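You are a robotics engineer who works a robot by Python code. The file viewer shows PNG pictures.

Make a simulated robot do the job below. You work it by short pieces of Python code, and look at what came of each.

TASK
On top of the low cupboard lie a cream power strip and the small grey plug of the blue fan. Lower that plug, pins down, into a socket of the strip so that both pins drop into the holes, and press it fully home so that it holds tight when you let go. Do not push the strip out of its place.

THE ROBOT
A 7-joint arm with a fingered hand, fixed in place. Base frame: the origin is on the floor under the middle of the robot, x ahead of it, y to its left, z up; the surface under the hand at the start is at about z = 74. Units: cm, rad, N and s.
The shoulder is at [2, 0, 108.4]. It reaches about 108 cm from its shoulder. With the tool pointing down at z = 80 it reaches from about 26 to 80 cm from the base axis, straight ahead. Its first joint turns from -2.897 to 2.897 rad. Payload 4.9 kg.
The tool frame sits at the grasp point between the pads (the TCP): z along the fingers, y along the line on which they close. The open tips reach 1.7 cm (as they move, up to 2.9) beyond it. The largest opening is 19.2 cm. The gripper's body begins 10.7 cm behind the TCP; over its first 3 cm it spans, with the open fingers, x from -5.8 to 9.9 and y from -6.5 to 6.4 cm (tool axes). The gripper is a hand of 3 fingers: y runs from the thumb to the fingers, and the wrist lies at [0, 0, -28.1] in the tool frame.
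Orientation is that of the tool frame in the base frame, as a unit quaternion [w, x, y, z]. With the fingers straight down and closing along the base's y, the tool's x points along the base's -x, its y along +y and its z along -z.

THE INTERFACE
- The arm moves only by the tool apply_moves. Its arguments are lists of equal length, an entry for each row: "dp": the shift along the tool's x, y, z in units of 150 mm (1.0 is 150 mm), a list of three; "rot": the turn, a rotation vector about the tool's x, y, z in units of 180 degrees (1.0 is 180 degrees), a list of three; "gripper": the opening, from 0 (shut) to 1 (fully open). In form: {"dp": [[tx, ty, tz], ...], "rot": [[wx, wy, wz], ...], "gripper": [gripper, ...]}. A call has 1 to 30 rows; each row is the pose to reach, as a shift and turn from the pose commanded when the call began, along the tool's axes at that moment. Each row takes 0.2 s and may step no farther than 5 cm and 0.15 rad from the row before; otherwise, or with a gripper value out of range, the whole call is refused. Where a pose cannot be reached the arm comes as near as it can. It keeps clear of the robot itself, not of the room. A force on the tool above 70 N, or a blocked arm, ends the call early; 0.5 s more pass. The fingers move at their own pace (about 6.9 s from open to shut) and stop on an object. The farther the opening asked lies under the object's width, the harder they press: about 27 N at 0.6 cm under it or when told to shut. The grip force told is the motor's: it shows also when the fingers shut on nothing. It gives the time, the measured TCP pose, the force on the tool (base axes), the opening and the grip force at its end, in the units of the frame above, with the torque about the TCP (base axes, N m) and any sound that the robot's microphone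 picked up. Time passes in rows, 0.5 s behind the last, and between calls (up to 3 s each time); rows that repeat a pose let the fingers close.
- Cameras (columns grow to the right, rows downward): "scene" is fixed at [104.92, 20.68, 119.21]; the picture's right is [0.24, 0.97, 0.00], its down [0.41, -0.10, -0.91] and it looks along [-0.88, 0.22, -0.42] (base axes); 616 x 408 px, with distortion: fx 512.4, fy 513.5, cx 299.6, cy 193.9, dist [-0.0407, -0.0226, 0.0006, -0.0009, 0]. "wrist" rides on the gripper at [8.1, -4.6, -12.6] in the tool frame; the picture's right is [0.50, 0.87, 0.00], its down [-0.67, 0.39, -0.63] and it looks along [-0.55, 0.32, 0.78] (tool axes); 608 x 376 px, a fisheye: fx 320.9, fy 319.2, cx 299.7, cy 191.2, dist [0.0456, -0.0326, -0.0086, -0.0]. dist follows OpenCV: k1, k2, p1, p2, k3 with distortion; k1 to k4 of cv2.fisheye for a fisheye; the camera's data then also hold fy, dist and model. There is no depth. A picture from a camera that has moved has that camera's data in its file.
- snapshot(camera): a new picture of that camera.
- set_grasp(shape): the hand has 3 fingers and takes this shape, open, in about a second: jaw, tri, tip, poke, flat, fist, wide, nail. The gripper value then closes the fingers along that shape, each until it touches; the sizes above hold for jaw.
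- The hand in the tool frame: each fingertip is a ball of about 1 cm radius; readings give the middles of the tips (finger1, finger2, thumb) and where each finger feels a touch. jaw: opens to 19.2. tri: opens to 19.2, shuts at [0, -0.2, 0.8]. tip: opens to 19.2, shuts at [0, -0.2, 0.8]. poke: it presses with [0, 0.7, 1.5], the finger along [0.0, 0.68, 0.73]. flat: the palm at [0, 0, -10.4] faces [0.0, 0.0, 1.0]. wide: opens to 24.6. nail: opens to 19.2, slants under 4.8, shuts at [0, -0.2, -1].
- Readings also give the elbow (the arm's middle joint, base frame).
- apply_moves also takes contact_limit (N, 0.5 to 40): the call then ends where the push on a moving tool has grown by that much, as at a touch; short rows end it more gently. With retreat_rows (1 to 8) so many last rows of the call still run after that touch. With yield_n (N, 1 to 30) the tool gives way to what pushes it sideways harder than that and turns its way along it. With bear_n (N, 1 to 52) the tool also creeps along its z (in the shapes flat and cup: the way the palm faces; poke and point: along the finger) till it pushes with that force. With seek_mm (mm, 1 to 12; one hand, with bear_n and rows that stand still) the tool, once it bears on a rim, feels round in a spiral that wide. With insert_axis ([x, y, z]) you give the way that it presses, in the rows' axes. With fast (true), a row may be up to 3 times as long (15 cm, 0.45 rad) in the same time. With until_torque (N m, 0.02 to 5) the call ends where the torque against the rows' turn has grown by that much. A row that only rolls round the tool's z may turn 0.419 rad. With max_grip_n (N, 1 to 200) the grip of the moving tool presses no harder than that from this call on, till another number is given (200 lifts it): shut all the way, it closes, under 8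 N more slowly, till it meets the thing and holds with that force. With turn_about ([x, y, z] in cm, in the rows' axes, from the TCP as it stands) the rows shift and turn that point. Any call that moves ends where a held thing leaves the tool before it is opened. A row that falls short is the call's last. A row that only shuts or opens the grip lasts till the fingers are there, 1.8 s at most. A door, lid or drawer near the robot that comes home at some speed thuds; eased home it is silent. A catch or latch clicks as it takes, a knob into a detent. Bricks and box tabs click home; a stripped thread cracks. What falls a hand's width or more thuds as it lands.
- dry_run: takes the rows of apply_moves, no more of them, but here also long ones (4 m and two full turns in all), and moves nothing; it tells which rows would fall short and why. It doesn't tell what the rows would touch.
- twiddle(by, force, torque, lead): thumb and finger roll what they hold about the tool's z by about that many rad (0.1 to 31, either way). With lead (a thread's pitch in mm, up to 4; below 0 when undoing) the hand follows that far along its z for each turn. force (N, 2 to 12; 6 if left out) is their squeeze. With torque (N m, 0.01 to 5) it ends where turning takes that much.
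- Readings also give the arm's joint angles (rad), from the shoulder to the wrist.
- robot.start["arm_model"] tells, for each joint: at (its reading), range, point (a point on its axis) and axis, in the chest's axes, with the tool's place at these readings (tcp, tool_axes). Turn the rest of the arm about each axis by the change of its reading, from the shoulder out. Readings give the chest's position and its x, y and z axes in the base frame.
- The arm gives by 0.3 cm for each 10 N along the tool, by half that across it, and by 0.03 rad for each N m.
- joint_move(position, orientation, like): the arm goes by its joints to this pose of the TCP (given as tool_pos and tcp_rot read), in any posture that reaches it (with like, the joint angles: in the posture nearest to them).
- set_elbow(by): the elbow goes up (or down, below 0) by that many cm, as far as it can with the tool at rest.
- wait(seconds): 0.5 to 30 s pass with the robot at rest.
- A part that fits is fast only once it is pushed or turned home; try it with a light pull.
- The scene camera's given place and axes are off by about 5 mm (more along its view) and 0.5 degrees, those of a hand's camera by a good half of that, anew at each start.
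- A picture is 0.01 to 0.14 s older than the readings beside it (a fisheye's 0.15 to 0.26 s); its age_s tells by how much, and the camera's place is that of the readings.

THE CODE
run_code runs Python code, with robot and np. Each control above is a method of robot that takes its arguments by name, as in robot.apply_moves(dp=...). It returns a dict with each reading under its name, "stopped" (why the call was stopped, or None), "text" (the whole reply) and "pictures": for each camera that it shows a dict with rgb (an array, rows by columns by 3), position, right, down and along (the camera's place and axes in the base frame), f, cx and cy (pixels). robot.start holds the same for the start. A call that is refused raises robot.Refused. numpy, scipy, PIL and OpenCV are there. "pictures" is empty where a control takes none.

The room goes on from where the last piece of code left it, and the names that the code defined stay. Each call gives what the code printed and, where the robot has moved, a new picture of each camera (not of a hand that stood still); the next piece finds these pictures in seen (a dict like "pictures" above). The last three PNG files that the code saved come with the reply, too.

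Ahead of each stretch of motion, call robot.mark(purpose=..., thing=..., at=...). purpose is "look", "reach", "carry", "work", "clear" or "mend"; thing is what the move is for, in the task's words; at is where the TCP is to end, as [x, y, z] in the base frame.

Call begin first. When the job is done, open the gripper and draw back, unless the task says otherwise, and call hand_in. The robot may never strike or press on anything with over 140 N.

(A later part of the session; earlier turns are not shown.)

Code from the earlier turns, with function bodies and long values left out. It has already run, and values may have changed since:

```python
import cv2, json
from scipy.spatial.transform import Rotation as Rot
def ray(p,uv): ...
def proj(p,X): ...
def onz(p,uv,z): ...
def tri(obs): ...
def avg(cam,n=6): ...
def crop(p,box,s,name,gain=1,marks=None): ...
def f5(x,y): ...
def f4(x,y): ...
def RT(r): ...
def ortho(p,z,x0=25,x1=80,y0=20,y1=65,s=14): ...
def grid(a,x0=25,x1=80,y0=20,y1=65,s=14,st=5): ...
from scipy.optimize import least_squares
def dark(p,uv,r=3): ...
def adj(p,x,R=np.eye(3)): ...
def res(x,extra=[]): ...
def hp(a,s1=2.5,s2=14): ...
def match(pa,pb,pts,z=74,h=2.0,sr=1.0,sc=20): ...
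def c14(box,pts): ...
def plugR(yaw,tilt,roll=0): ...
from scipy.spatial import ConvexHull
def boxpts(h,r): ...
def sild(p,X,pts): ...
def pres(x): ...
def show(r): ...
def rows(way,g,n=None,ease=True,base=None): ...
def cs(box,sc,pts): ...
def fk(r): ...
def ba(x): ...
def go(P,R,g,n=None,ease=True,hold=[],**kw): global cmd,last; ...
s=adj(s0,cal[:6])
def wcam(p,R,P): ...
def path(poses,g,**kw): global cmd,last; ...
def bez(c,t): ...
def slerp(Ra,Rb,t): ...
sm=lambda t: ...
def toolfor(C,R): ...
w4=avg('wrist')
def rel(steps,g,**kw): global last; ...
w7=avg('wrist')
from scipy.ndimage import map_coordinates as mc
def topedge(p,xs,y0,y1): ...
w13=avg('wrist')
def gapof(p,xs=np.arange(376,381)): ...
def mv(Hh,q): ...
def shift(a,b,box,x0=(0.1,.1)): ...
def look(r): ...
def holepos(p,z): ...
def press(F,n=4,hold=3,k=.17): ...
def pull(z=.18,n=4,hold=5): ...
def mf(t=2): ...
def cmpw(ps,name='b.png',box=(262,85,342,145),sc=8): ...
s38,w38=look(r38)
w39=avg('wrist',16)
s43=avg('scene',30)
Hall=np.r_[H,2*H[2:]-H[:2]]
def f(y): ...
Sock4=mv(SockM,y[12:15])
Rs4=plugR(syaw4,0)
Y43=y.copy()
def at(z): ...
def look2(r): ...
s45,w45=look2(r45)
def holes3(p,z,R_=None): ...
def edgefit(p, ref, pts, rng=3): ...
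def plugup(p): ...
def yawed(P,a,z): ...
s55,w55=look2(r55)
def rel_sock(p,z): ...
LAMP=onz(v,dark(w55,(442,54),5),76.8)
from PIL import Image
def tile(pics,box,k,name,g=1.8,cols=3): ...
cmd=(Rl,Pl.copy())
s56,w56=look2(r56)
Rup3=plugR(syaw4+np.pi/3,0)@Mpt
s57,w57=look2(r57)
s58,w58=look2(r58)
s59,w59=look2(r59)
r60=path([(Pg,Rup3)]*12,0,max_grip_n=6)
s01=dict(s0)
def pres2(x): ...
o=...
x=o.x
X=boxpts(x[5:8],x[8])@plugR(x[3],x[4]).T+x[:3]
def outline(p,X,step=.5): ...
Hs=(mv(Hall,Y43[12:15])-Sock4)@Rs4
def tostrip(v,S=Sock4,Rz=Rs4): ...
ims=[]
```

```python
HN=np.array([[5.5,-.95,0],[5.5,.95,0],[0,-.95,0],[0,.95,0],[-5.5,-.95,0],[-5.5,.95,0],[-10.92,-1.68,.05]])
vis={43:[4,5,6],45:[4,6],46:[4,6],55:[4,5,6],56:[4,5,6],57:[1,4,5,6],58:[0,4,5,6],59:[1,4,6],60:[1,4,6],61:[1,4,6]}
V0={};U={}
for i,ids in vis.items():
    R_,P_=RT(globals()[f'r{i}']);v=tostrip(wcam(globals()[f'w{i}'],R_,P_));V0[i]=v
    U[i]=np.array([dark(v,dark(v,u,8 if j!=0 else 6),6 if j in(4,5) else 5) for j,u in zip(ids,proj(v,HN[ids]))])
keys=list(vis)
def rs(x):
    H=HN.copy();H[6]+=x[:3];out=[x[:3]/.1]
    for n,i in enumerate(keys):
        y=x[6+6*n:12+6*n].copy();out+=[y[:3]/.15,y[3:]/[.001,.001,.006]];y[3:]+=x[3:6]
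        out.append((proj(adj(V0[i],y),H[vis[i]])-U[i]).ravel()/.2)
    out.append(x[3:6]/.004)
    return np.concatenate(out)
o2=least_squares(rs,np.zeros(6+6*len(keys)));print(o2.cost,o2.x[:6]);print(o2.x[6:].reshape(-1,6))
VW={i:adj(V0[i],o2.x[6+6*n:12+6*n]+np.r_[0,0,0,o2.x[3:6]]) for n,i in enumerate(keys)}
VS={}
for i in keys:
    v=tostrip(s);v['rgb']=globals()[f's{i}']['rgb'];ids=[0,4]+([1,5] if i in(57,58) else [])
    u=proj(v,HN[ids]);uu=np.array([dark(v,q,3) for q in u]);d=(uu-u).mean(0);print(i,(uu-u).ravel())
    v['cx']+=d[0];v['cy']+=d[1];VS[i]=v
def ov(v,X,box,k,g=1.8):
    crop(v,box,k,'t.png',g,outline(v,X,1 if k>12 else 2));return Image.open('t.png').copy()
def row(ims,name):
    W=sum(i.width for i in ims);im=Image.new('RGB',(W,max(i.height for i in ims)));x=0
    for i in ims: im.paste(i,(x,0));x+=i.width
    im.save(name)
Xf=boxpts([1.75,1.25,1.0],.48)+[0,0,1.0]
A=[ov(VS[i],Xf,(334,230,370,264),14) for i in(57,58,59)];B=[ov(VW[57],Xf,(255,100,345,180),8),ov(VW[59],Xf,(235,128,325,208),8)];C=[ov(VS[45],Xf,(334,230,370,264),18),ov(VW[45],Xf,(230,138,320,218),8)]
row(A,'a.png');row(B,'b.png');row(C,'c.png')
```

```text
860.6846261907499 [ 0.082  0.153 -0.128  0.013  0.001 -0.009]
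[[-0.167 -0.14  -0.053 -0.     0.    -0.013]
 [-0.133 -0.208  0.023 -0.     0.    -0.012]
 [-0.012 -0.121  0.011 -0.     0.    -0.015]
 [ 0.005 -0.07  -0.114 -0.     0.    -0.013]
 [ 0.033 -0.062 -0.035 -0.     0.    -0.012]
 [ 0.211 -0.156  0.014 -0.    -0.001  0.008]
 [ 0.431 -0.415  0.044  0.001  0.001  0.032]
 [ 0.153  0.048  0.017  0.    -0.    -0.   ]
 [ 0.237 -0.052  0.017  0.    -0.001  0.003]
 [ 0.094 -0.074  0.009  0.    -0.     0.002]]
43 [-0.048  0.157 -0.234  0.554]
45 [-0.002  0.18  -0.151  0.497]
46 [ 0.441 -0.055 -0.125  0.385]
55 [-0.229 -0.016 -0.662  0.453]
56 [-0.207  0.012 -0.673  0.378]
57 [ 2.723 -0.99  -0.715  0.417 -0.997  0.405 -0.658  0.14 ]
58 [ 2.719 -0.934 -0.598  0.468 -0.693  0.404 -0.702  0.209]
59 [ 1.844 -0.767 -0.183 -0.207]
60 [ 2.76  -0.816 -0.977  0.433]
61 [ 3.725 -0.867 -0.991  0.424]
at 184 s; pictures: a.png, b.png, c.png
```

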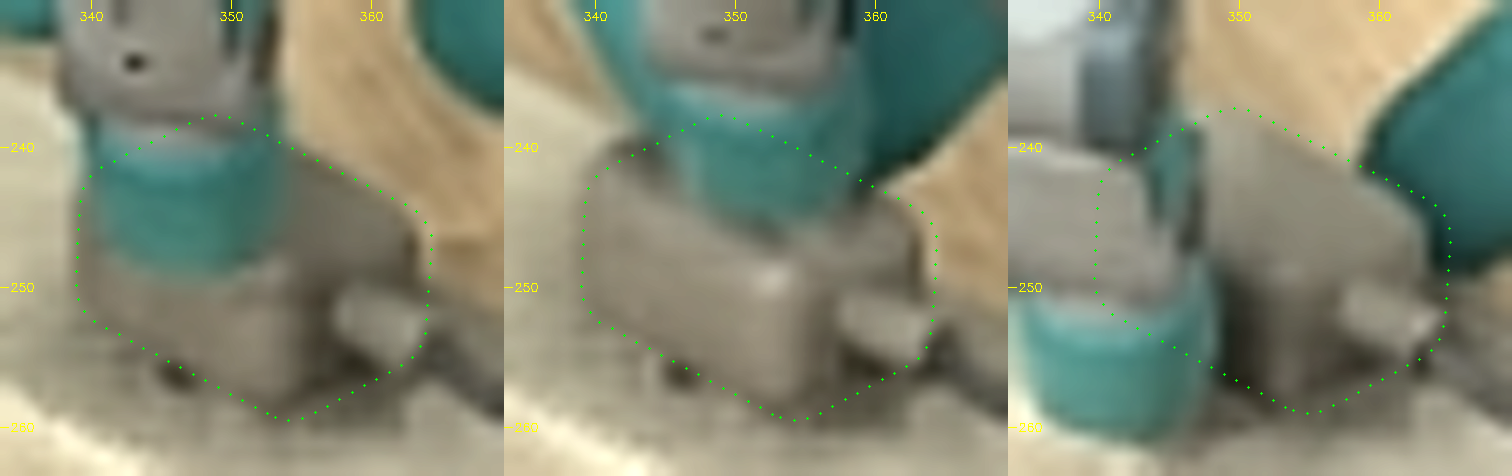

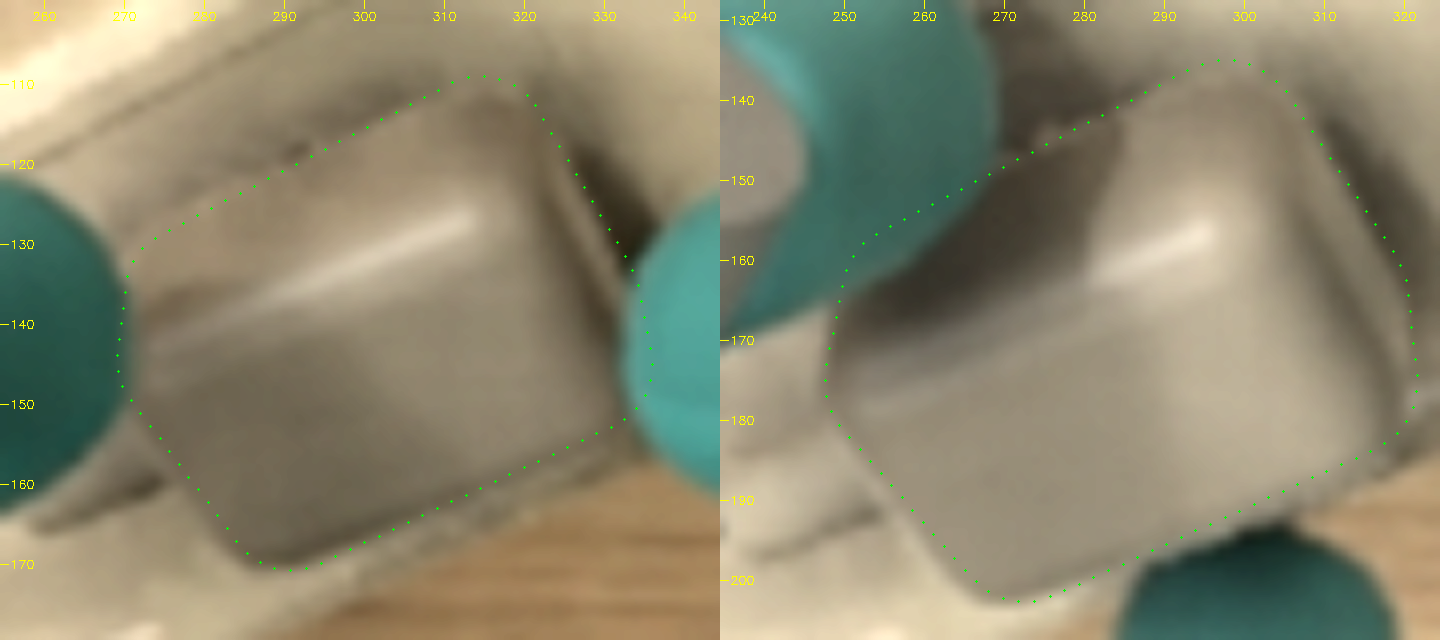

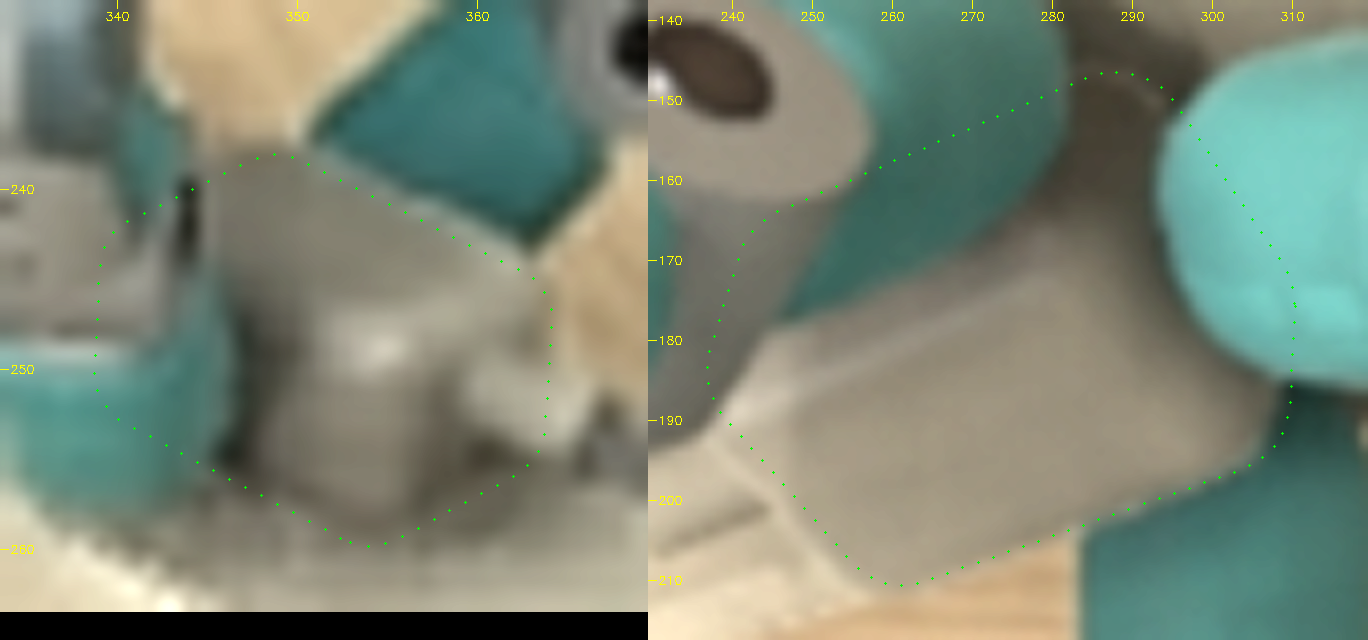

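```python
vis={43:[4,5,6],45:[4,6],46:[4,6],55:[4,5,6],56:[4,5,6],57:[1,4,5,6],58:[4,5,6],59:[1,4,6],60:[1,4,6],61:[1,4,6]}
def blob(p,uv,r):
    from scipy import ndimage as ni
    g=p['rgb'].astype(float)[...,1];x,y=int(round(uv[0])),int(round(uv[1]));w_=g[y-r:y+r+1,x-r:x+r+1]
    c=cv2.GaussianBlur(w_,(0,0),1);yy,xx=np.mgrid[-r:r+1,-r:r+1];j=np.unravel_index(np.where(xx**2+yy**2<=(r*.65)**2,c,999).argmin(),c.shape)
    bg=np.percentile(w_,60);L,_=ni.label(w_<(bg+w_[j])/2);m=ni.binary_dilation(L==L[j],iterations=1)
    ww=np.clip((bg-w_)/(bg-w_[j])-.2,0,.6)*m
    return np.array([x+(ww*xx).sum()/ww.sum(),y+(ww*yy).sum()/ww.sum()])
for i,ids in vis.items():
    v=V0[i];U[i]=np.array([blob(v,u,11) for u in proj(v,HN[ids])]);print(i,(U[i]-proj(v,HN[ids])).ravel())
o2=least_squares(rs,np.zeros(6+6*len(keys)));print(o2.cost,o2.x[:6]);print(o2.x[6:].reshape(-1,6))
VW={i:adj(V0[i],o2.x[6+6*n:12+6*n]+np.r_[0,0,0,o2.x[3:6]]) for n,i in enumerate(keys)}
v=tostrip(s);v['rgb']=s43['rgb'];u=proj(v,HN[:6]);print(np.array([blob(v,q,3) for q in u])-u)
d43=(np.array([blob(v,q,3) for q in u])-u)[[0,2,3,4]].mean(0);print(d43)
for i in keys:
    p=globals()[f's{i}'];v=tostrip(s);v['rgb']=p['rgb']
    d=d43+(shift(s43,p,(282,220,304,238))+shift(s43,p,(396,268,418,300)))/2
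    v['cx']+=d[0];v['cy']+=d[1];VS[i]=v
A=[ov(VS[i],Xf,(334,230,370,264),14) for i in(57,58,59)];B=[ov(VW[57],Xf,(255,100,345,180),8),ov(VW[59],Xf,(235,128,325,208),8)]
row(A,'a.png');row(B,'b.png');row([ov(VS[60],Xf,(334,230,370,264),18),ov(VW[60],Xf,(235,128,325,208),8)],'c.png')
```

```text
43 [ 0.021 -0.355 -0.034 -0.619 -2.781 -0.052]
45 [ 0.8   -0.139 -2.72   0.445]
46 [ 2.728 -2.466 -0.489 -2.29 ]
55 [ 2.579 -2.3    2.557 -2.415  0.145 -2.322]
56 [ 2.828 -3.264  2.864 -3.387  0.006 -2.955]
57 [ 2.682 -3.692  2.893 -2.449  2.622 -2.631  0.928 -1.586]
58 [ 2.902 -3.023  2.863 -3.079  0.341 -2.566]
59 [ 1.66  -4.553  2.111 -5.576 -0.81  -5.303]
60 [ 3.228 -3.16   3.964 -4.322  1.02  -3.701]
61 [ 1.244 -2.691  1.712 -2.684 -1.192 -2.381]
13.24547628654351 [ 0.131 -0.031 -0.03   0.004 -0.006 -0.002]
[[-0.114 -0.068  0.028 -0.     0.    -0.   ]
 [-0.073 -0.123  0.074 -0.     0.     0.   ]
 [ 0.046 -0.03   0.066 -0.     0.    -0.003]
 [ 0.061  0.005 -0.015  0.    -0.    -0.002]
 [ 0.09   0.005  0.067  0.    -0.    -0.001]
 [ 0.144 -0.052  0.09   0.    -0.001  0.005]
 [ 0.104 -0.002  0.041  0.    -0.    -0.001]
 [ 0.106  0.129  0.073  0.     0.    -0.002]
 [ 0.153  0.034  0.024 -0.     0.    -0.003]
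 [ 0.036  0.021  0.023 -0.     0.     0.   ]]
[[-0.066  0.154]
 [ 0.142  0.326]
 [ 0.045  0.262]
 [-0.18   0.194]
 [-0.219  0.613]
 [-0.082  0.322]]
[-0.105  0.306]
at 184 s; pictures: b.png, t.png, c.png
```

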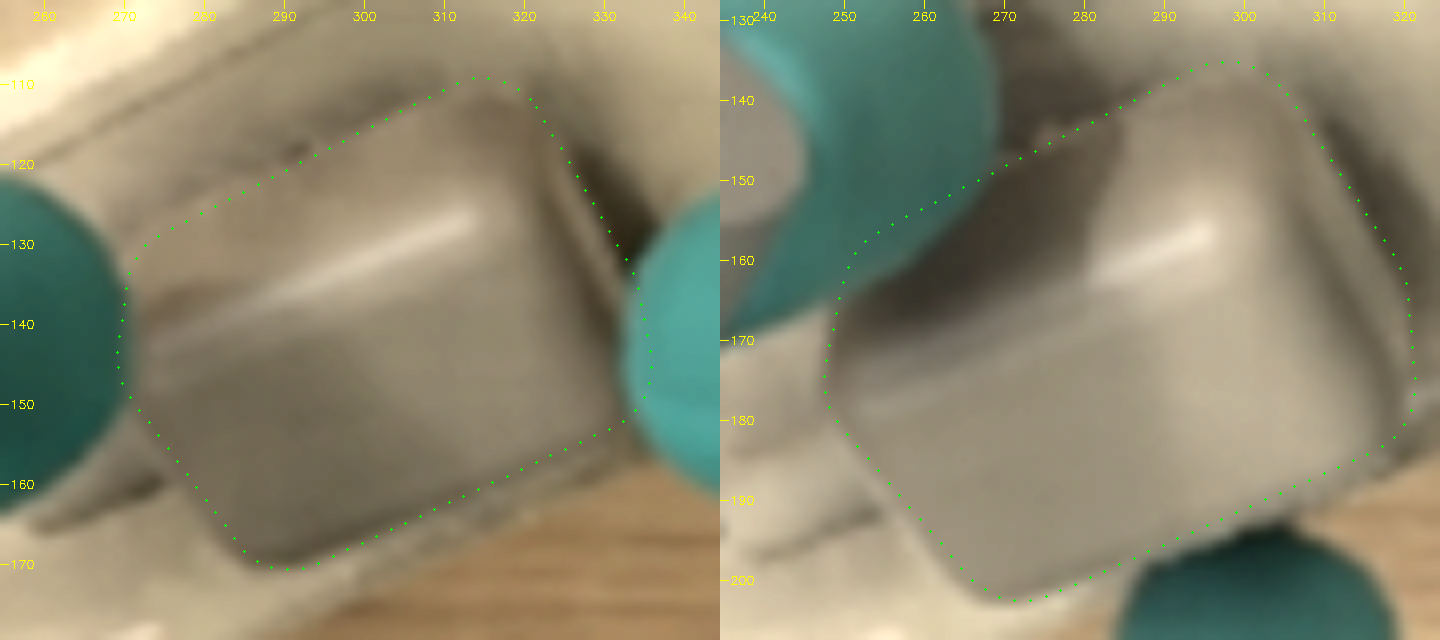

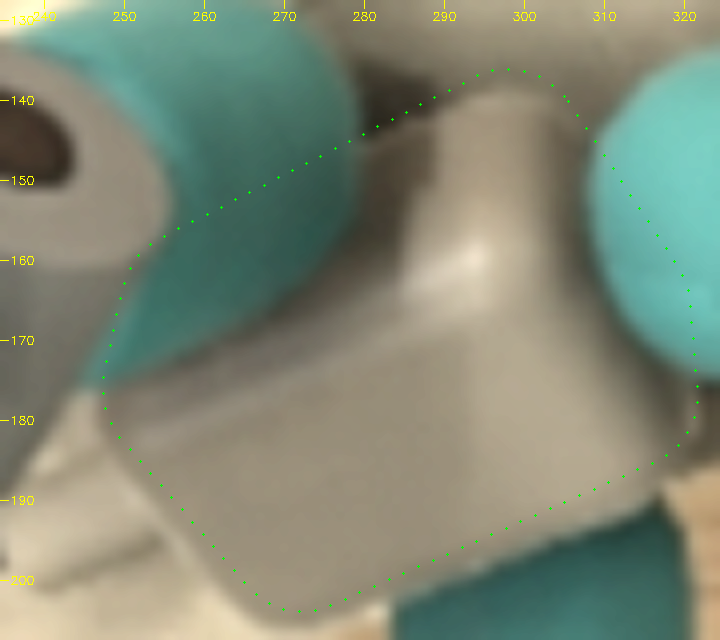

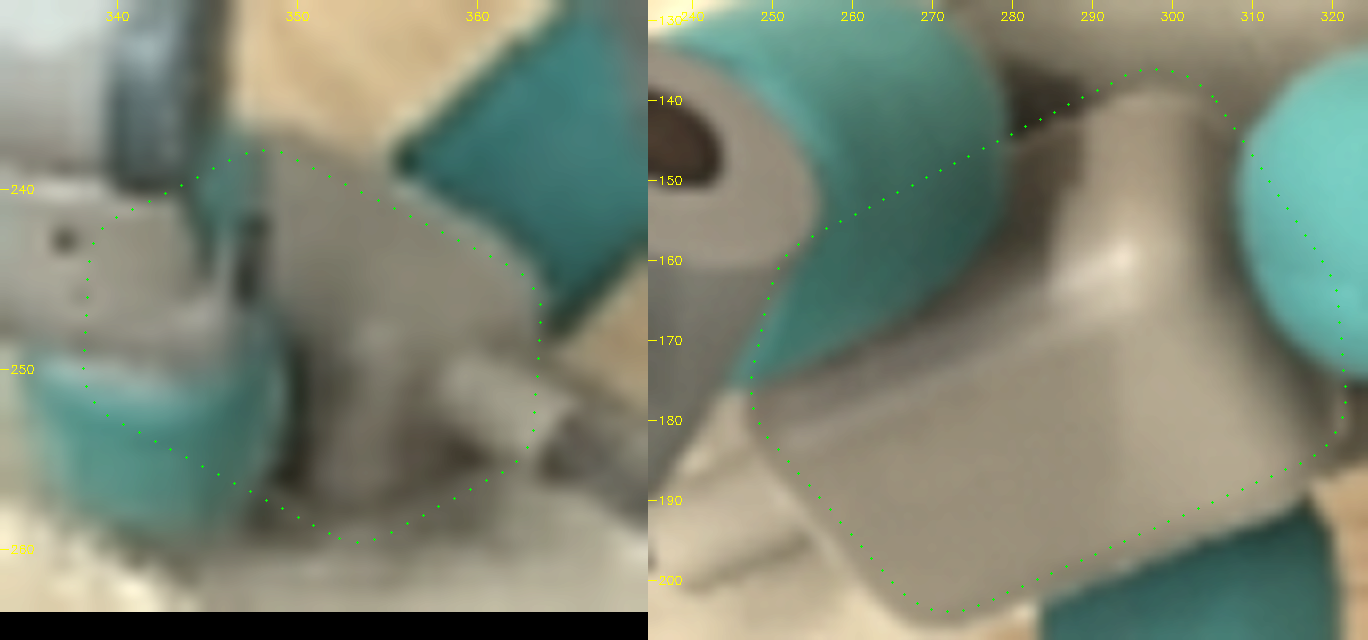

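```python
def snap(v,X,pts,rng):
    hull=ConvexHull(proj(v,X)).equations;out=[]
    for q in np.array(pts,float):
        n=hull[(hull[:,:2]@q+hull[:,2]).argmax(),:2];tn=np.array([-n[1],n[0]]);t=np.arange(-rng,rng+.01,.1);g_=0
        Y=v['rgb'].astype(float)@[.3,.59,.11]
        pr=np.mean([mc(Y,[(q+tn*k)[1]+t*n[1],(q+tn*k)[0]+t*n[0]],order=3) for k in(-1,0,1)],0);g_=np.abs(np.gradient(pr))
        j=g_.argmax();out.append(q+n*(t[j] if 0<j<len(t)-1 and g_[j]>.25 else 0))
    return np.array(out)
PW={57:[(289.5,170.2),(299.5,168.3),(307,165.5),(314.5,162.5),(326.5,156.7),(282.5,168),(279,163.5),(299.5,116.3),(304,114.3),(284.5,122),(313.5,111.7),(326.5,121),(329,127),(331.5,132)],
59:[(270,202.8),(279,201),(290,196.8),(298,193.6),(312,188),(265,201),(260,195.5),(256,190),(248,177),(248.3,169),(270,148),(281,142.5),(297,136.8),(311,148),(315,156),(319,164)],
60:[(271,205.7),(280,203.5),(290,200),(300,196),(310,192),(316,189),(264,202),(259,196),(247,177),(283,144),(288,142),(297,139)],
45:[(261,211.2),(270,208.7),(280,204.7),(290,200.8),(300,197),(306,194),(308.5,188),(254,208),(247,199.5),(241,192),(287,148.5)]}
PS={57:[(357,241.7),(360,243.3),(362.8,245.5),(363.3,248),(338.6,244),(338.6,249),(343,253.8),(351,258),(354,258.6)],
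58:[(342.3,239.3),(340,240.6),(338.6,244),(338.6,249),(343,253.8),(351,258),(354,258.6),(361.5,243.7),(363.2,247)],
59:[(349,237),(353,239),(357,241.3),(361,243.7),(363.3,247)],
60:[(349,236.6),(353,238),(357,240.3),(361,242.8),(363.8,246),(354,258.3)],
45:[(347,237.6),(350,237.5),(354,239.4),(358,241.4),(362,243.5),(364.2,247),(354.5,258.8)]}
EW={i:snap(VW[i],Xf,p,1.5) for i,p in PW.items()};ES={i:snap(VS[i],Xf,p,1) for i,p in PS.items()}
grp={57:0,58:0,59:0,60:1,45:2}
def mod(x,g): y=x[4+6*g:10+6*g];return (boxpts(x[:3],x[3])+[0,0,x[2]])@Rot.from_rotvec(y[3:]).as_matrix().T+y[:3]
def rf(x):
    out=[(x[:4]-[1.75,1.25,1.02,.48])/[.03,.02,.04,.05]]
    for i in EW: out.append(sild(VW[i],mod(x,grp[i]),EW[i])/.5)
    for i in ES: out.append(sild(VS[i],mod(x,grp[i]),ES[i])/.3)
    for g in range(3): y=x[4+6*g:10+6*g];out.append(y[[0,1,3,4,5]]/[.06,.06,.05,.06,.06])
    return np.concatenate(out)
o3=least_squares(rf,np.r_[1.75,1.25,1.02,.48,np.zeros(18)]+1e-3,diff_step=None,loss='soft_l1');sd=np.sqrt(np.diag(np.linalg.inv(o3.jac.T@o3.jac)))
print(o3.cost,o3.x[:4],sd[:4])
for g in range(3): y=o3.x[4+6*g:10+6*g];e=sd[4+6*g:10+6*g];print(g,y[:3],e[:3],np.degrees(y[3:]),np.degrees(e[3:]))
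A=[ov(VS[i],mod(o3.x,0),(334,230,370,264),14) for i in(57,58,59)];B=[ov(VW[57],mod(o3.x,0),(255,100,345,180),8),ov(VW[59],mod(o3.x,0),(235,128,325,208),8)]
import os;os.remove('t.png');row(A,'a.png');row(B,'b.png')
```

```text
29.35387846888876 [1.745 1.281 1.047 0.541] [0.014 0.02  0.022 0.041]
0 [-0.018 -0.084  0.12 ] [0.019 0.032 0.03 ] [-0.649  0.373 -4.201] [1.616 1.094 1.048]
1 [-0.012 -0.013  0.2  ] [0.033 0.041 0.041] [-0.669  1.743 -1.968] [1.853 1.555 1.528]
2 [0.006 0.024 0.094] [0.029 0.048 0.045] [ 0.585 -0.335  0.776] [1.935 1.404 1.469]
at 184 s; pictures: a.png, b.png
```

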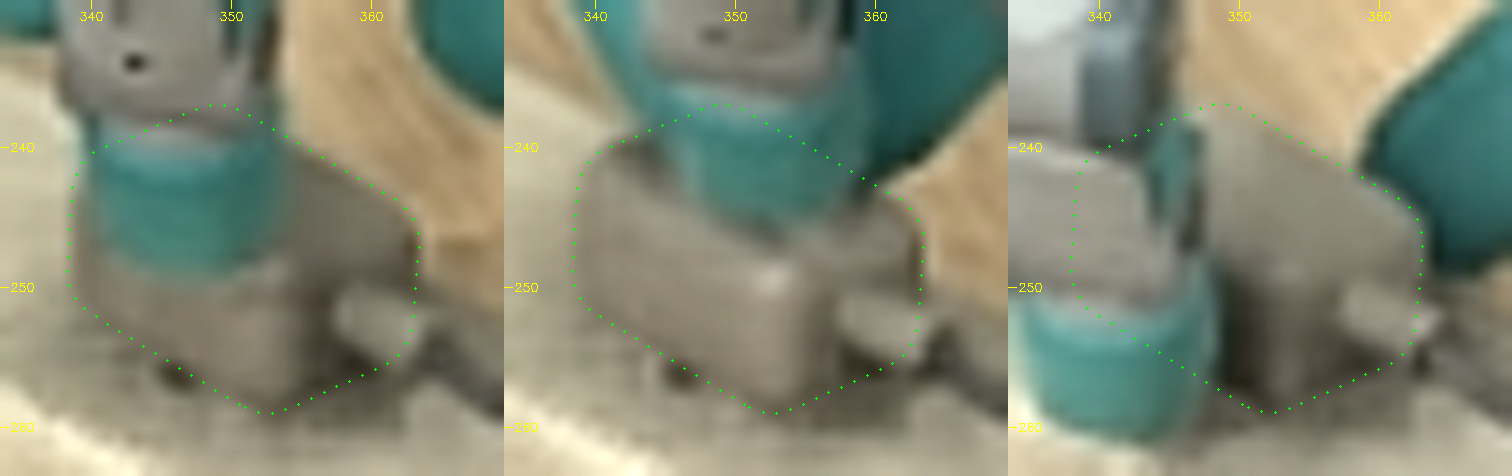

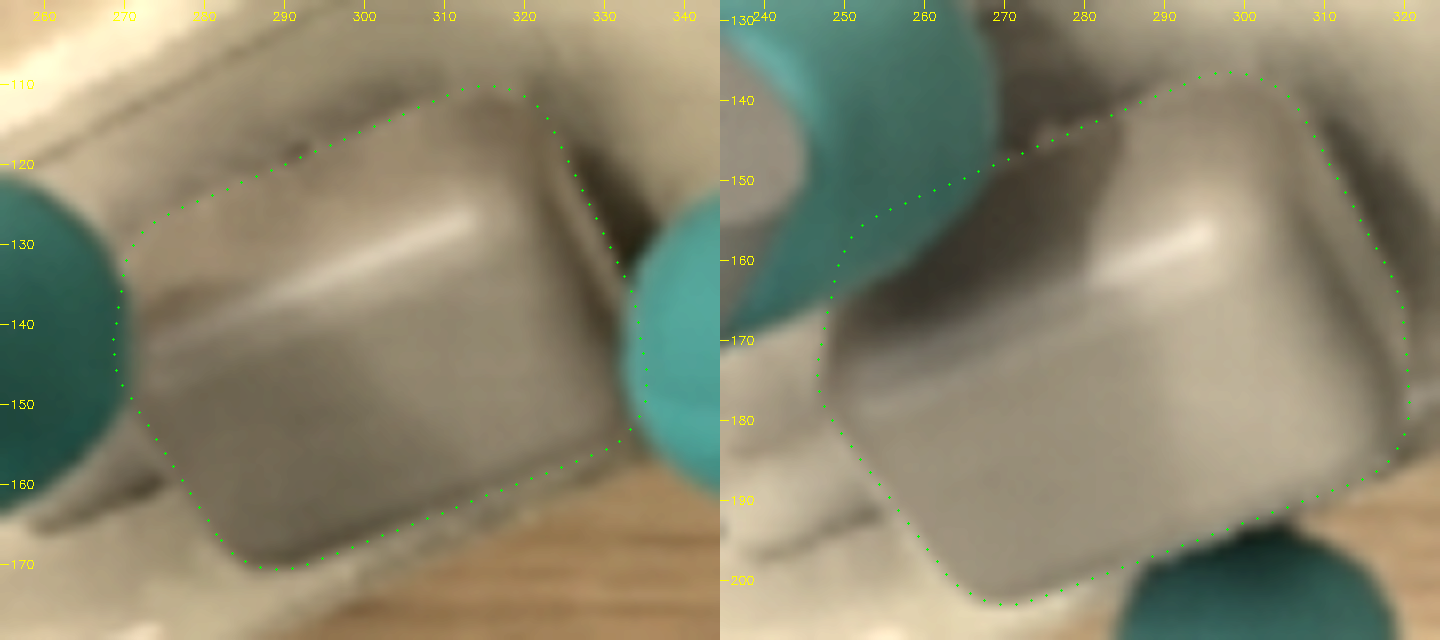

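```python
crop(w57,(425,38,490,95),14,'a.png',1.8)
crop(w45,(420,72,490,135),13,'b.png',1.8)
sa=dict(s57);sa['rgb']=((s57['rgb'].astype(float)+s58['rgb']+s56['rgb']+s55['rgb'])/4).round().astype(np.uint8)
crop(sa,(288,216,326,246),24,'c.png',2)
print(VW[57]['position'],VW[45]['position'],VS[57]['position'])
```

```text
[-4.675 -8.594 17.681] [-7.304 -8.898 14.233] [ 44.55  -52.514  42.09 ]
at 184 s; pictures: a.png, b.png, c.png
```

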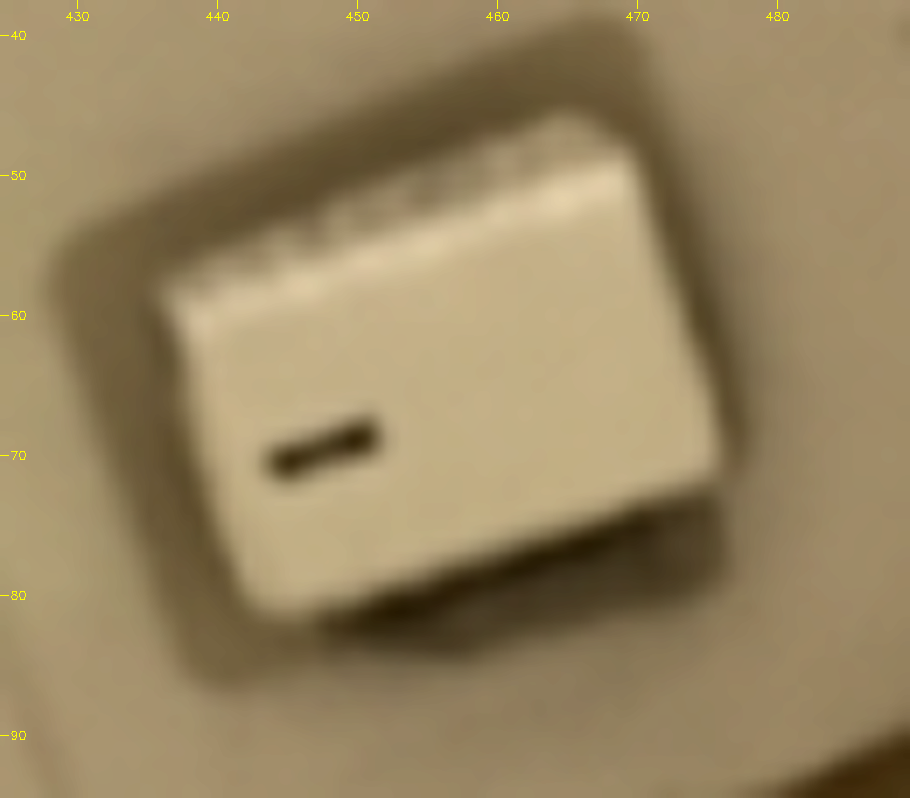

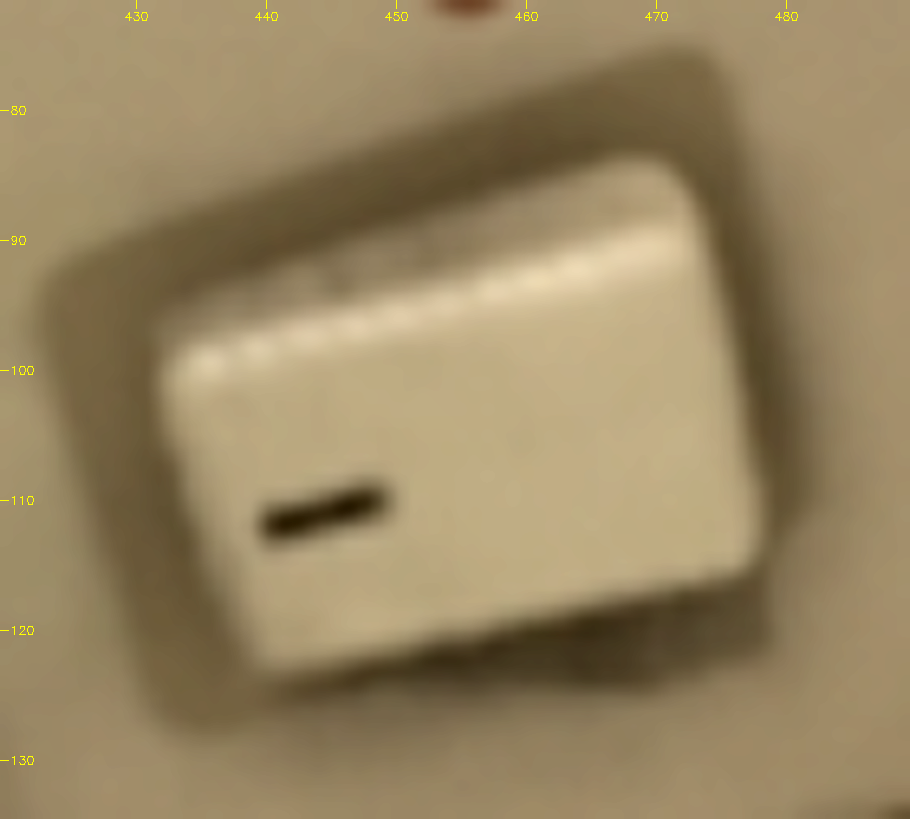

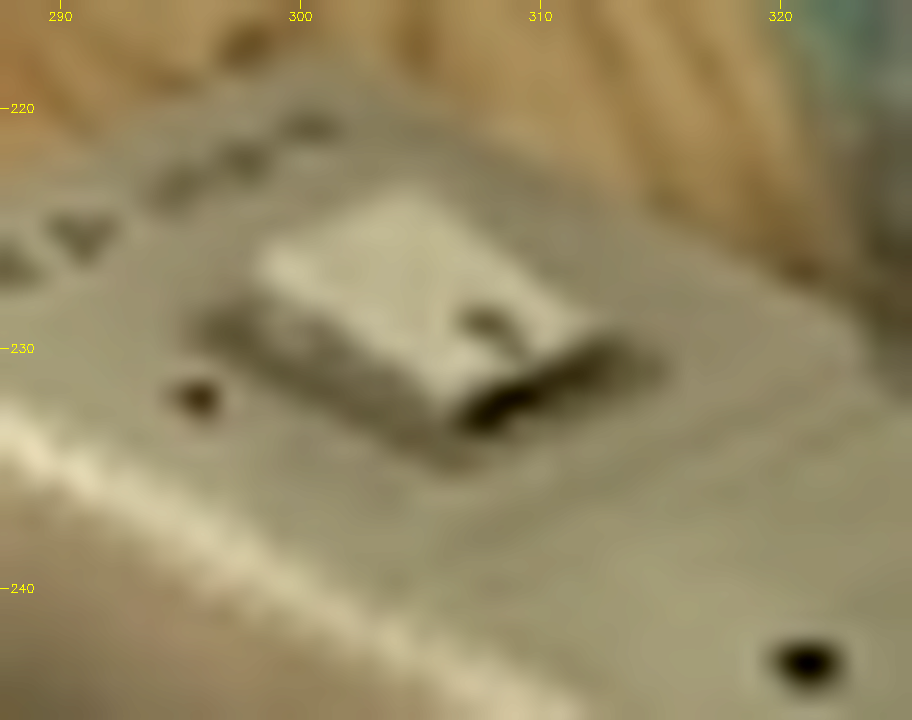

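```python
def tri3(obs):
    A=0;b=0
    for v,u in obs:
        d=ray(v,u);M=np.eye(3)-np.outer(d,d);wt=1/np.linalg.norm(v['position'])**2;A=A+M*wt;b=b+M@v['position']*wt
    X=np.linalg.solve(A,b);return X,[np.linalg.norm(proj(v,X)[0]-u).round(2) for v,u in obs]
for n,a,b,c in [('near -y',(437.5,60.5),(432.5,100),(306,232.3)),('near +y',(443,81.5),(439.5,123),(312,229)),('far -y',(469.5,50),(472.8,89.5),(298.3,226.3)),('far +y',(475.8,71.5),(478,115),(304.7,223.3)),('mark',(447.5,69.5),(444.5,111),(308,229))]:
    print(n,tri3([(VW[57],a),(VW[45],b),(VS[57],c)]))
R_,P_=RT(r60);T=((np.array(r60['fingertips'])@R_.T+P_)-Sock4)@Rs4+(VW[60]['position']-V0[60]['position']);print(T)
```

```text
near -y (array([-9.196, -0.749,  0.437]), [np.float64(0.31), np.float64(0.28), np.float64(0.77)])
near +y (array([-9.181,  0.689,  0.377]), [np.float64(0.81), np.float64(0.64), np.float64(1.04)])
far -y (array([-11.254,  -0.656,   0.599]), [np.float64(0.37), np.float64(0.36), np.float64(0.44)])
far +y (array([-11.22 ,   0.746,   0.73 ]), [np.float64(0.11), np.float64(0.09), np.float64(0.18)])
mark (array([-9.591, -0.011,  0.554]), [np.float64(0.12), np.float64(0.1), np.float64(0.25)])
[[-2.641 -0.059  1.38 ]
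 [-0.039  2.031  1.3  ]
 [-0.016 -2.13   1.34 ]]
at 184 s; pictures: none, as the robot has not moved
```

```python
P0=cmd[1].copy();ex=Rs4[:,0];ey=Rs4[:,1]
Cp=P0+ex*1.25
Rz_=Rot.from_rotvec([0,0,np.radians(1.6)]).as_matrix();Rq=Rz_@Rup3
P1=Cp-ex*5.5+Rz_@(P0-Cp);P1[2]=80.95
robot.mark(purpose="mend",thing="grey plug into the next socket of the strip",at=P1.tolist())
poses=[(P0,Rup3)]*2
for a,z in [(0,79.55),(0,79.95),(0,80.5),(0,81.1),(.04,81.65),(.17,82.0),(.38,82.15),(.62,82.1),(.83,81.85),(.96,81.5),(1,81.15),(1,80.95)]:
    P=P0+(P1-P0)*a;P[2]=z;poses.append((P,Rot.from_rotvec([0,0,np.radians(1.6)*a]).as_matrix()@Rup3))
r62=path(poses,0,max_grip_n=20)
s62=avg('scene',16);w62=avg('wrist')
crop(s62,(296,200,356,256),15,'a.png',1.8);crop(w62,(170,70,450,250),4,'b.png',1.4)
```

```text
every row is in reach
fingertips at the last pose, as now bent (base frame): [[33.1, 43.2, 80.1], [34.4, 46.3, 80.0], [36.5, 42.7, 80.0]]
t: 186.9
tool_pos: [34.38, 44.01, 80.64]
tcp_rot: [-0.002, -0.494, 0.869, 0.001]
ft_force: [0.1, -0.5, 0.1]
moment: [-0.04, -0.02, 0.01]
opening: 2.6
grip_force: 19.4
shape: jaw
fingertips: [[1.05, 0.56, 0.57], [-1.93, 1.15, 0.79], [0.08, -2.33, 0.72]]
touch: [[0.63, 0.38, 0.53], [-1.62, 0.48, 0.67], [-0.45, -1.86, 0.67]]
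joint angles: [-1.058, 0.344, 0.426, 1.583, 0.003, 0.792, -1.548]
elbow: [12.52, 18.77, 135.75]
joints allow a turn about the tool's z of: [4.538, -1.396]
chest position: [0.02, -0.02, 108.42]
chest axes: [[1.0, 0.0, 0.0], [0.0, 1.0, -0.0001], [0.0, 0.0001, 1.0]]
at 187 s; pictures: scene, wrist, a.png, b.png
```

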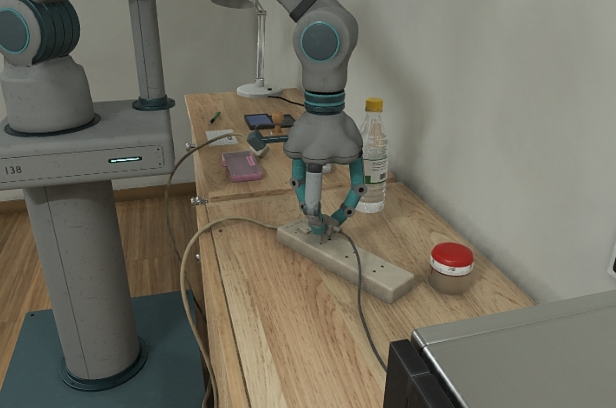

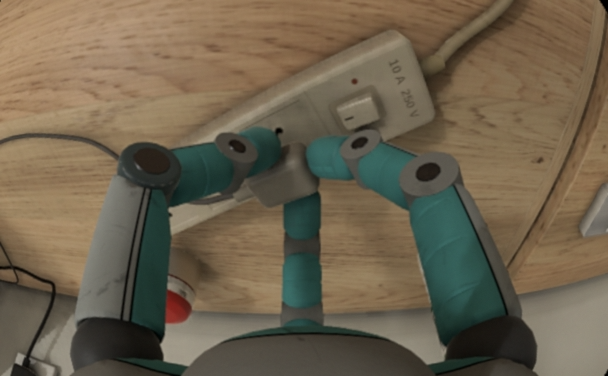

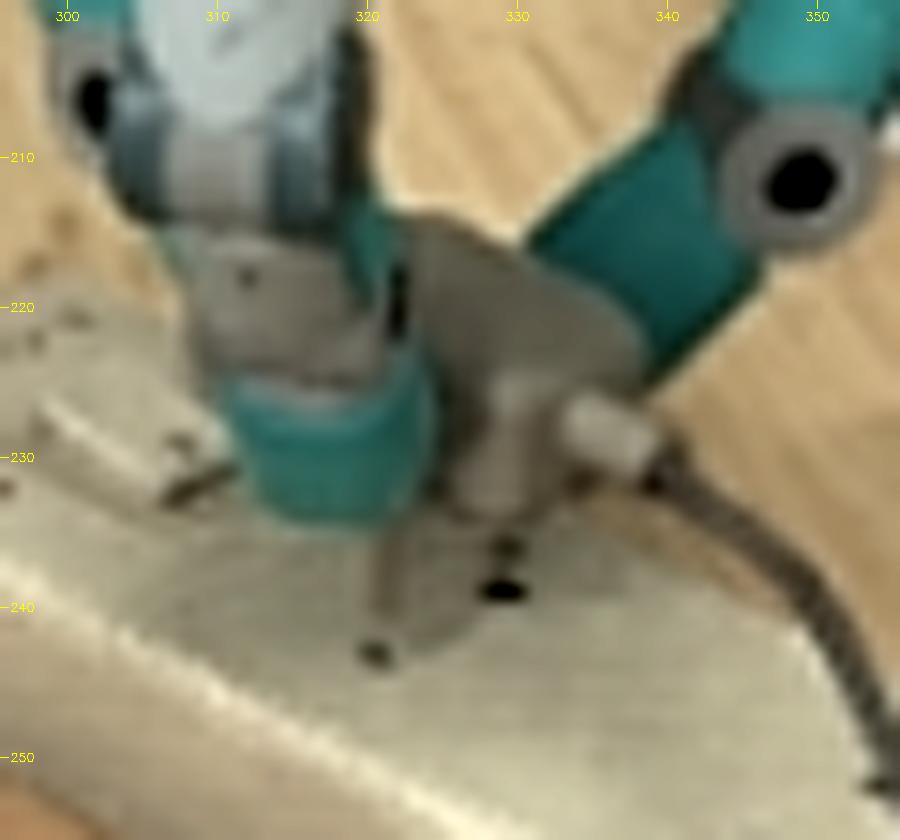

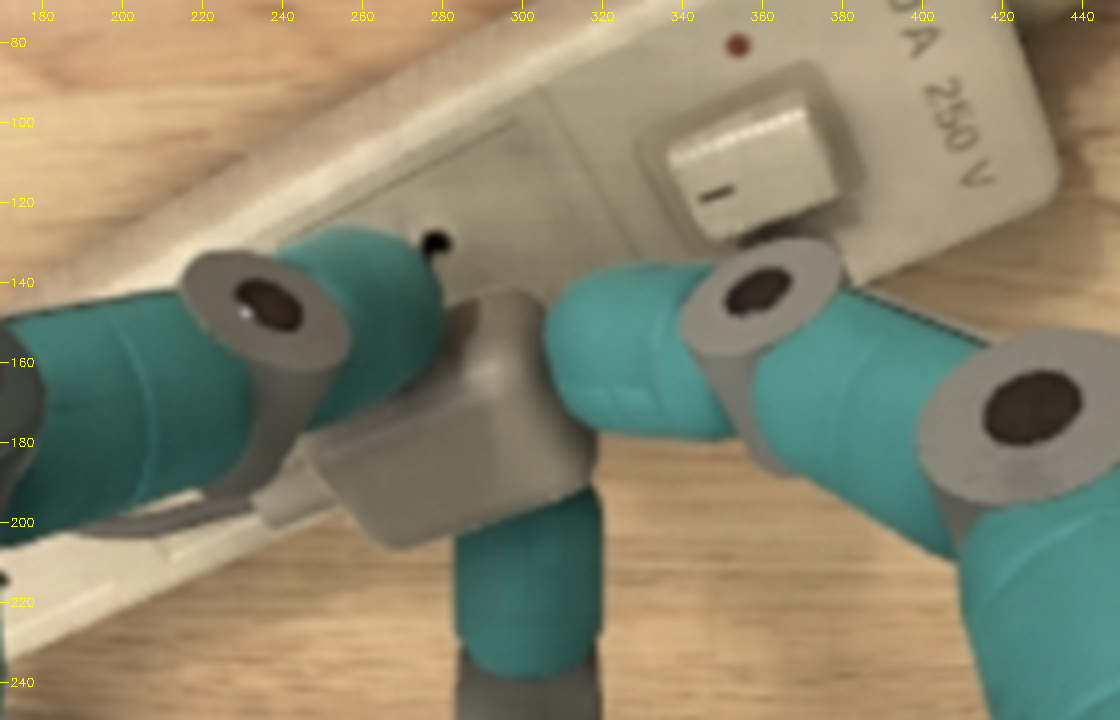

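```python
HN2=np.r_[HN,[[-9.59,-.01,.55]]];HN2[6]+=o2.x[:3]
# the mark's place from the earlier registered views
ob=[(VW[i],blob(VW[i],proj(VW[i],HN2[7])[0],8)) for i in keys]
HN2[7]=least_squares(lambda X:np.r_[np.concatenate([proj(v,X)[0]-u for v,u in ob])/.2,(X[2]-.55)/.05],HN2[7]).x;print(HN2[7])
def regw(p,r,ids,pts={}):
    R_,P_=RT(r);v=adj(tostrip(wcam(p,R_,P_)),np.r_[.08,.03,.05,o2.x[3:6]])
    u=np.array([pts[j] if j in pts else blob(v,q,10) for j,q in zip(ids,proj(v,HN2[ids]))])
    o_=least_squares(lambda y:np.r_[y[:3]/[.2,.2,.06],y[3:]/[.001,.001,.003],(proj(adj(v,y),HN2[ids])-u).ravel()/.25],np.zeros(6));print('reg',o_.x,o_.fun[6:]*.25)
    return adj(v,o_.x)
def regs(p):
    v=tostrip(s);v['rgb']=p['rgb'];d=d43+(shift(s43,p,(278,222,298,240))+shift(s43,p,(396,268,418,300)))/2
    v['cx']+=d[0];v['cy']+=d[1];return v
VW[62]=regw(w62,r62,[6,7]);VS[62]=regs(s62)
Bd=boxpts(o3.x[:3],o3.x[3])+[0,0,o3.x[2]]
def posed(y,X=None): return (Bd if X is None else np.array(X,float))@Rot.from_rotvec(y[3:]).as_matrix().T+y[:3]
y62=np.r_[-5.5,0,2.05,0,0,0]
def ov2(v,y,box,k):
    pins=np.array([[0,sy*.95,z] for sy in(-1,1) for z in(-.6,-1,-1.4,-1.7)])
    crop(v,box,k,'/tmp/t.bmp',1.8,np.r_[outline(v,posed(y),1 if k>12 else 2),proj(v,posed(y,pins)),proj(v,HN2)]);return Image.open('/tmp/t.bmp').copy()
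ov2(VS[62],y62,(308,208,346,248),24).save('a.png');ov2(VW[62],y62,(235,120,330,215),10).save('b.png')
```

```text
[-9.6    0.016  0.512]
reg [ 0.089 -0.018  0.008  0.    -0.    -0.   ] [ 0.041 -0.053 -0.049  0.059]
at 187 s; pictures: a.png, b.png
```

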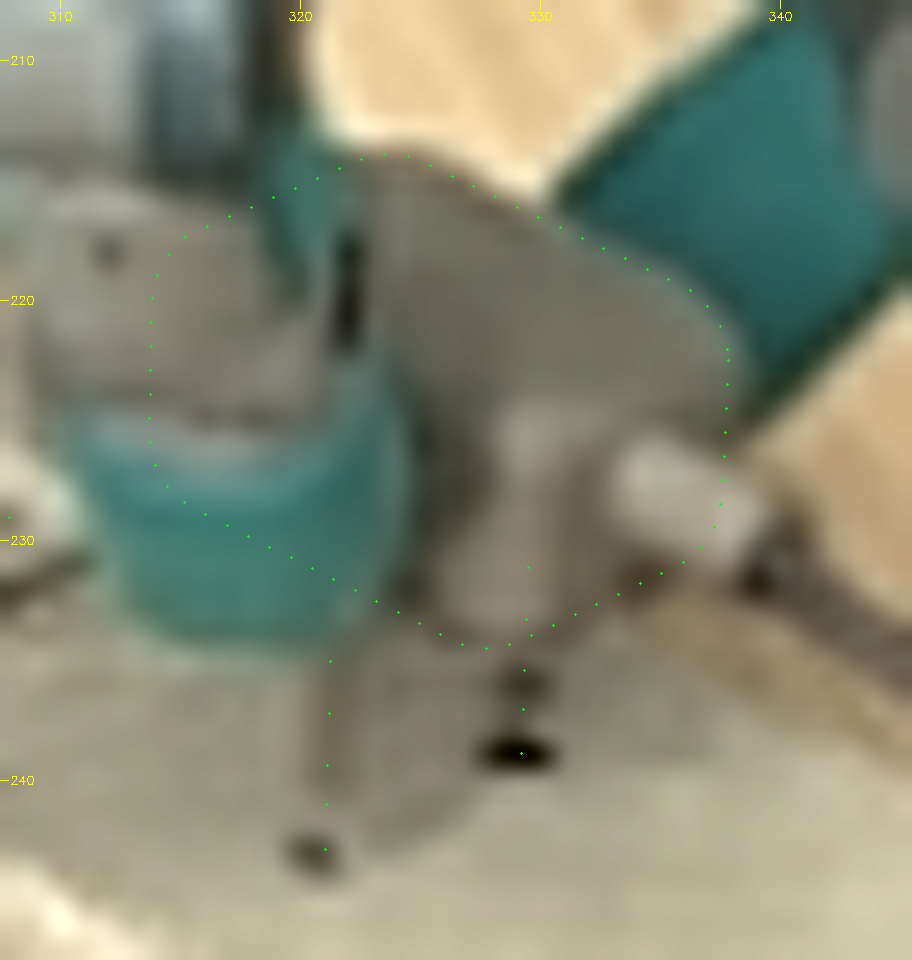

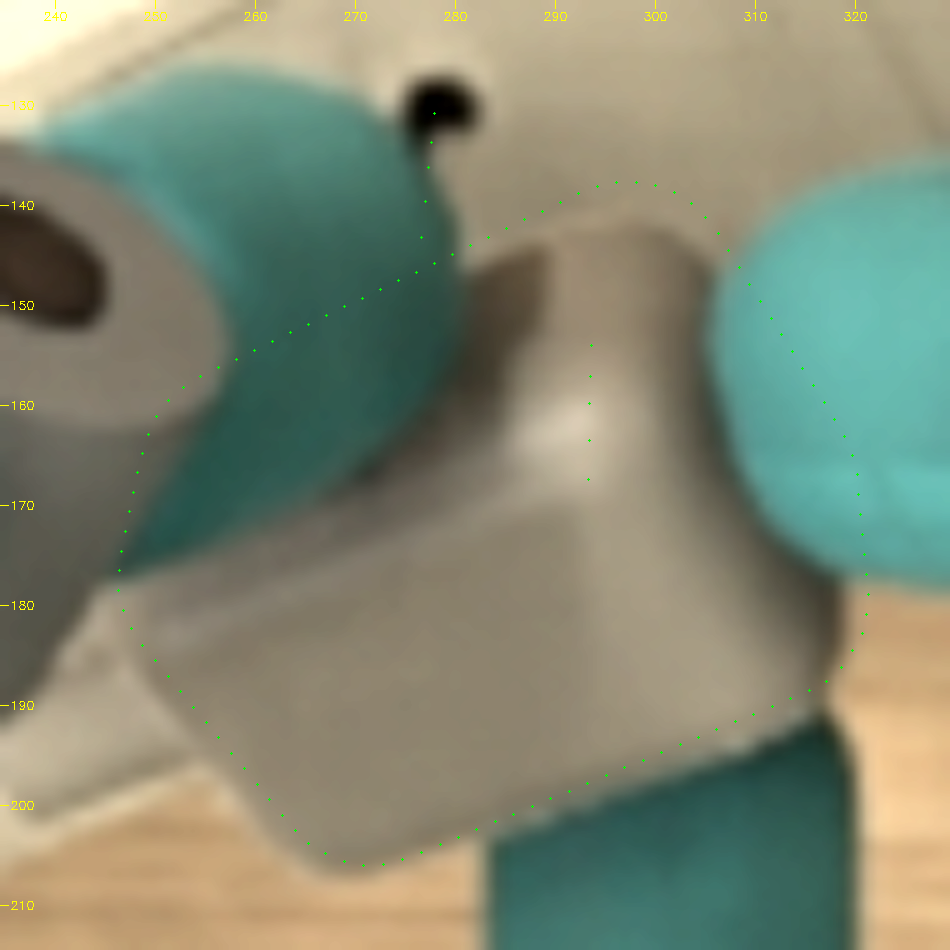

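```python
def fitpose(i,pw,ps,tips,y0):
    ew=snap(VW[i],posed(y0),pw,1.2);es=snap(VS[i],posed(y0),ps,.8)
    def f_(y):
        o=[sild(VW[i],posed(y),ew)/.5,sild(VS[i],posed(y),es)/.3,y[3:]/.08]
        if tips is not None: o.append(((proj(VS[i],posed(y,[[0,-.95,-1.55],[0,.95,-1.55]]))-tips)/[.25,.5]).ravel())
        return np.concatenate(o)
    o_=least_squares(f_,y0+1e-3,loss='soft_l1');sd=np.sqrt(np.diag(np.linalg.inv(o_.jac.T@o_.jac)))
    print('cost',o_.cost,'pos',o_.x[:3],sd[:3],'deg',np.degrees(o_.x[3:]),np.degrees(sd[3:]),'\ntips',posed(o_.x,[[0,-.95,-1.6],[0,.95,-1.6]]));return o_.x
y62=fitpose(62,[(270,207.2),(277,205.7),(282,203.7),(290,200.3),(300,196.6),(310,193),(316.5,189.7),(318.6,182),(264,205),(260,200.5),(256,195),(249,186),(283,145.8),(288,143.7),(296,142),(302,144)],
 [(324,213.5),(327,214.6),(329,215.7),(333,217.7),(336,219.3),(338.7,223),(328,234.7),(325,233.5)],np.array([[321.1,240],[329.2,236]]),y62)
row([ov2(VS[62],y62,(308,208,346,248),18),ov2(VW[62],y62,(235,120,330,215),8)],'a.png')
```

```text
cost 9.520787939317959 pos [-5.447  0.083  2.064] [0.022 0.031 0.03 ] deg [-0.865  4.607 -0.494] [1.156 1.184 1.124] 
tips [[-5.583 -0.89   0.484]
 [-5.568  1.009  0.455]]
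at 187 s; pictures: a.png
```

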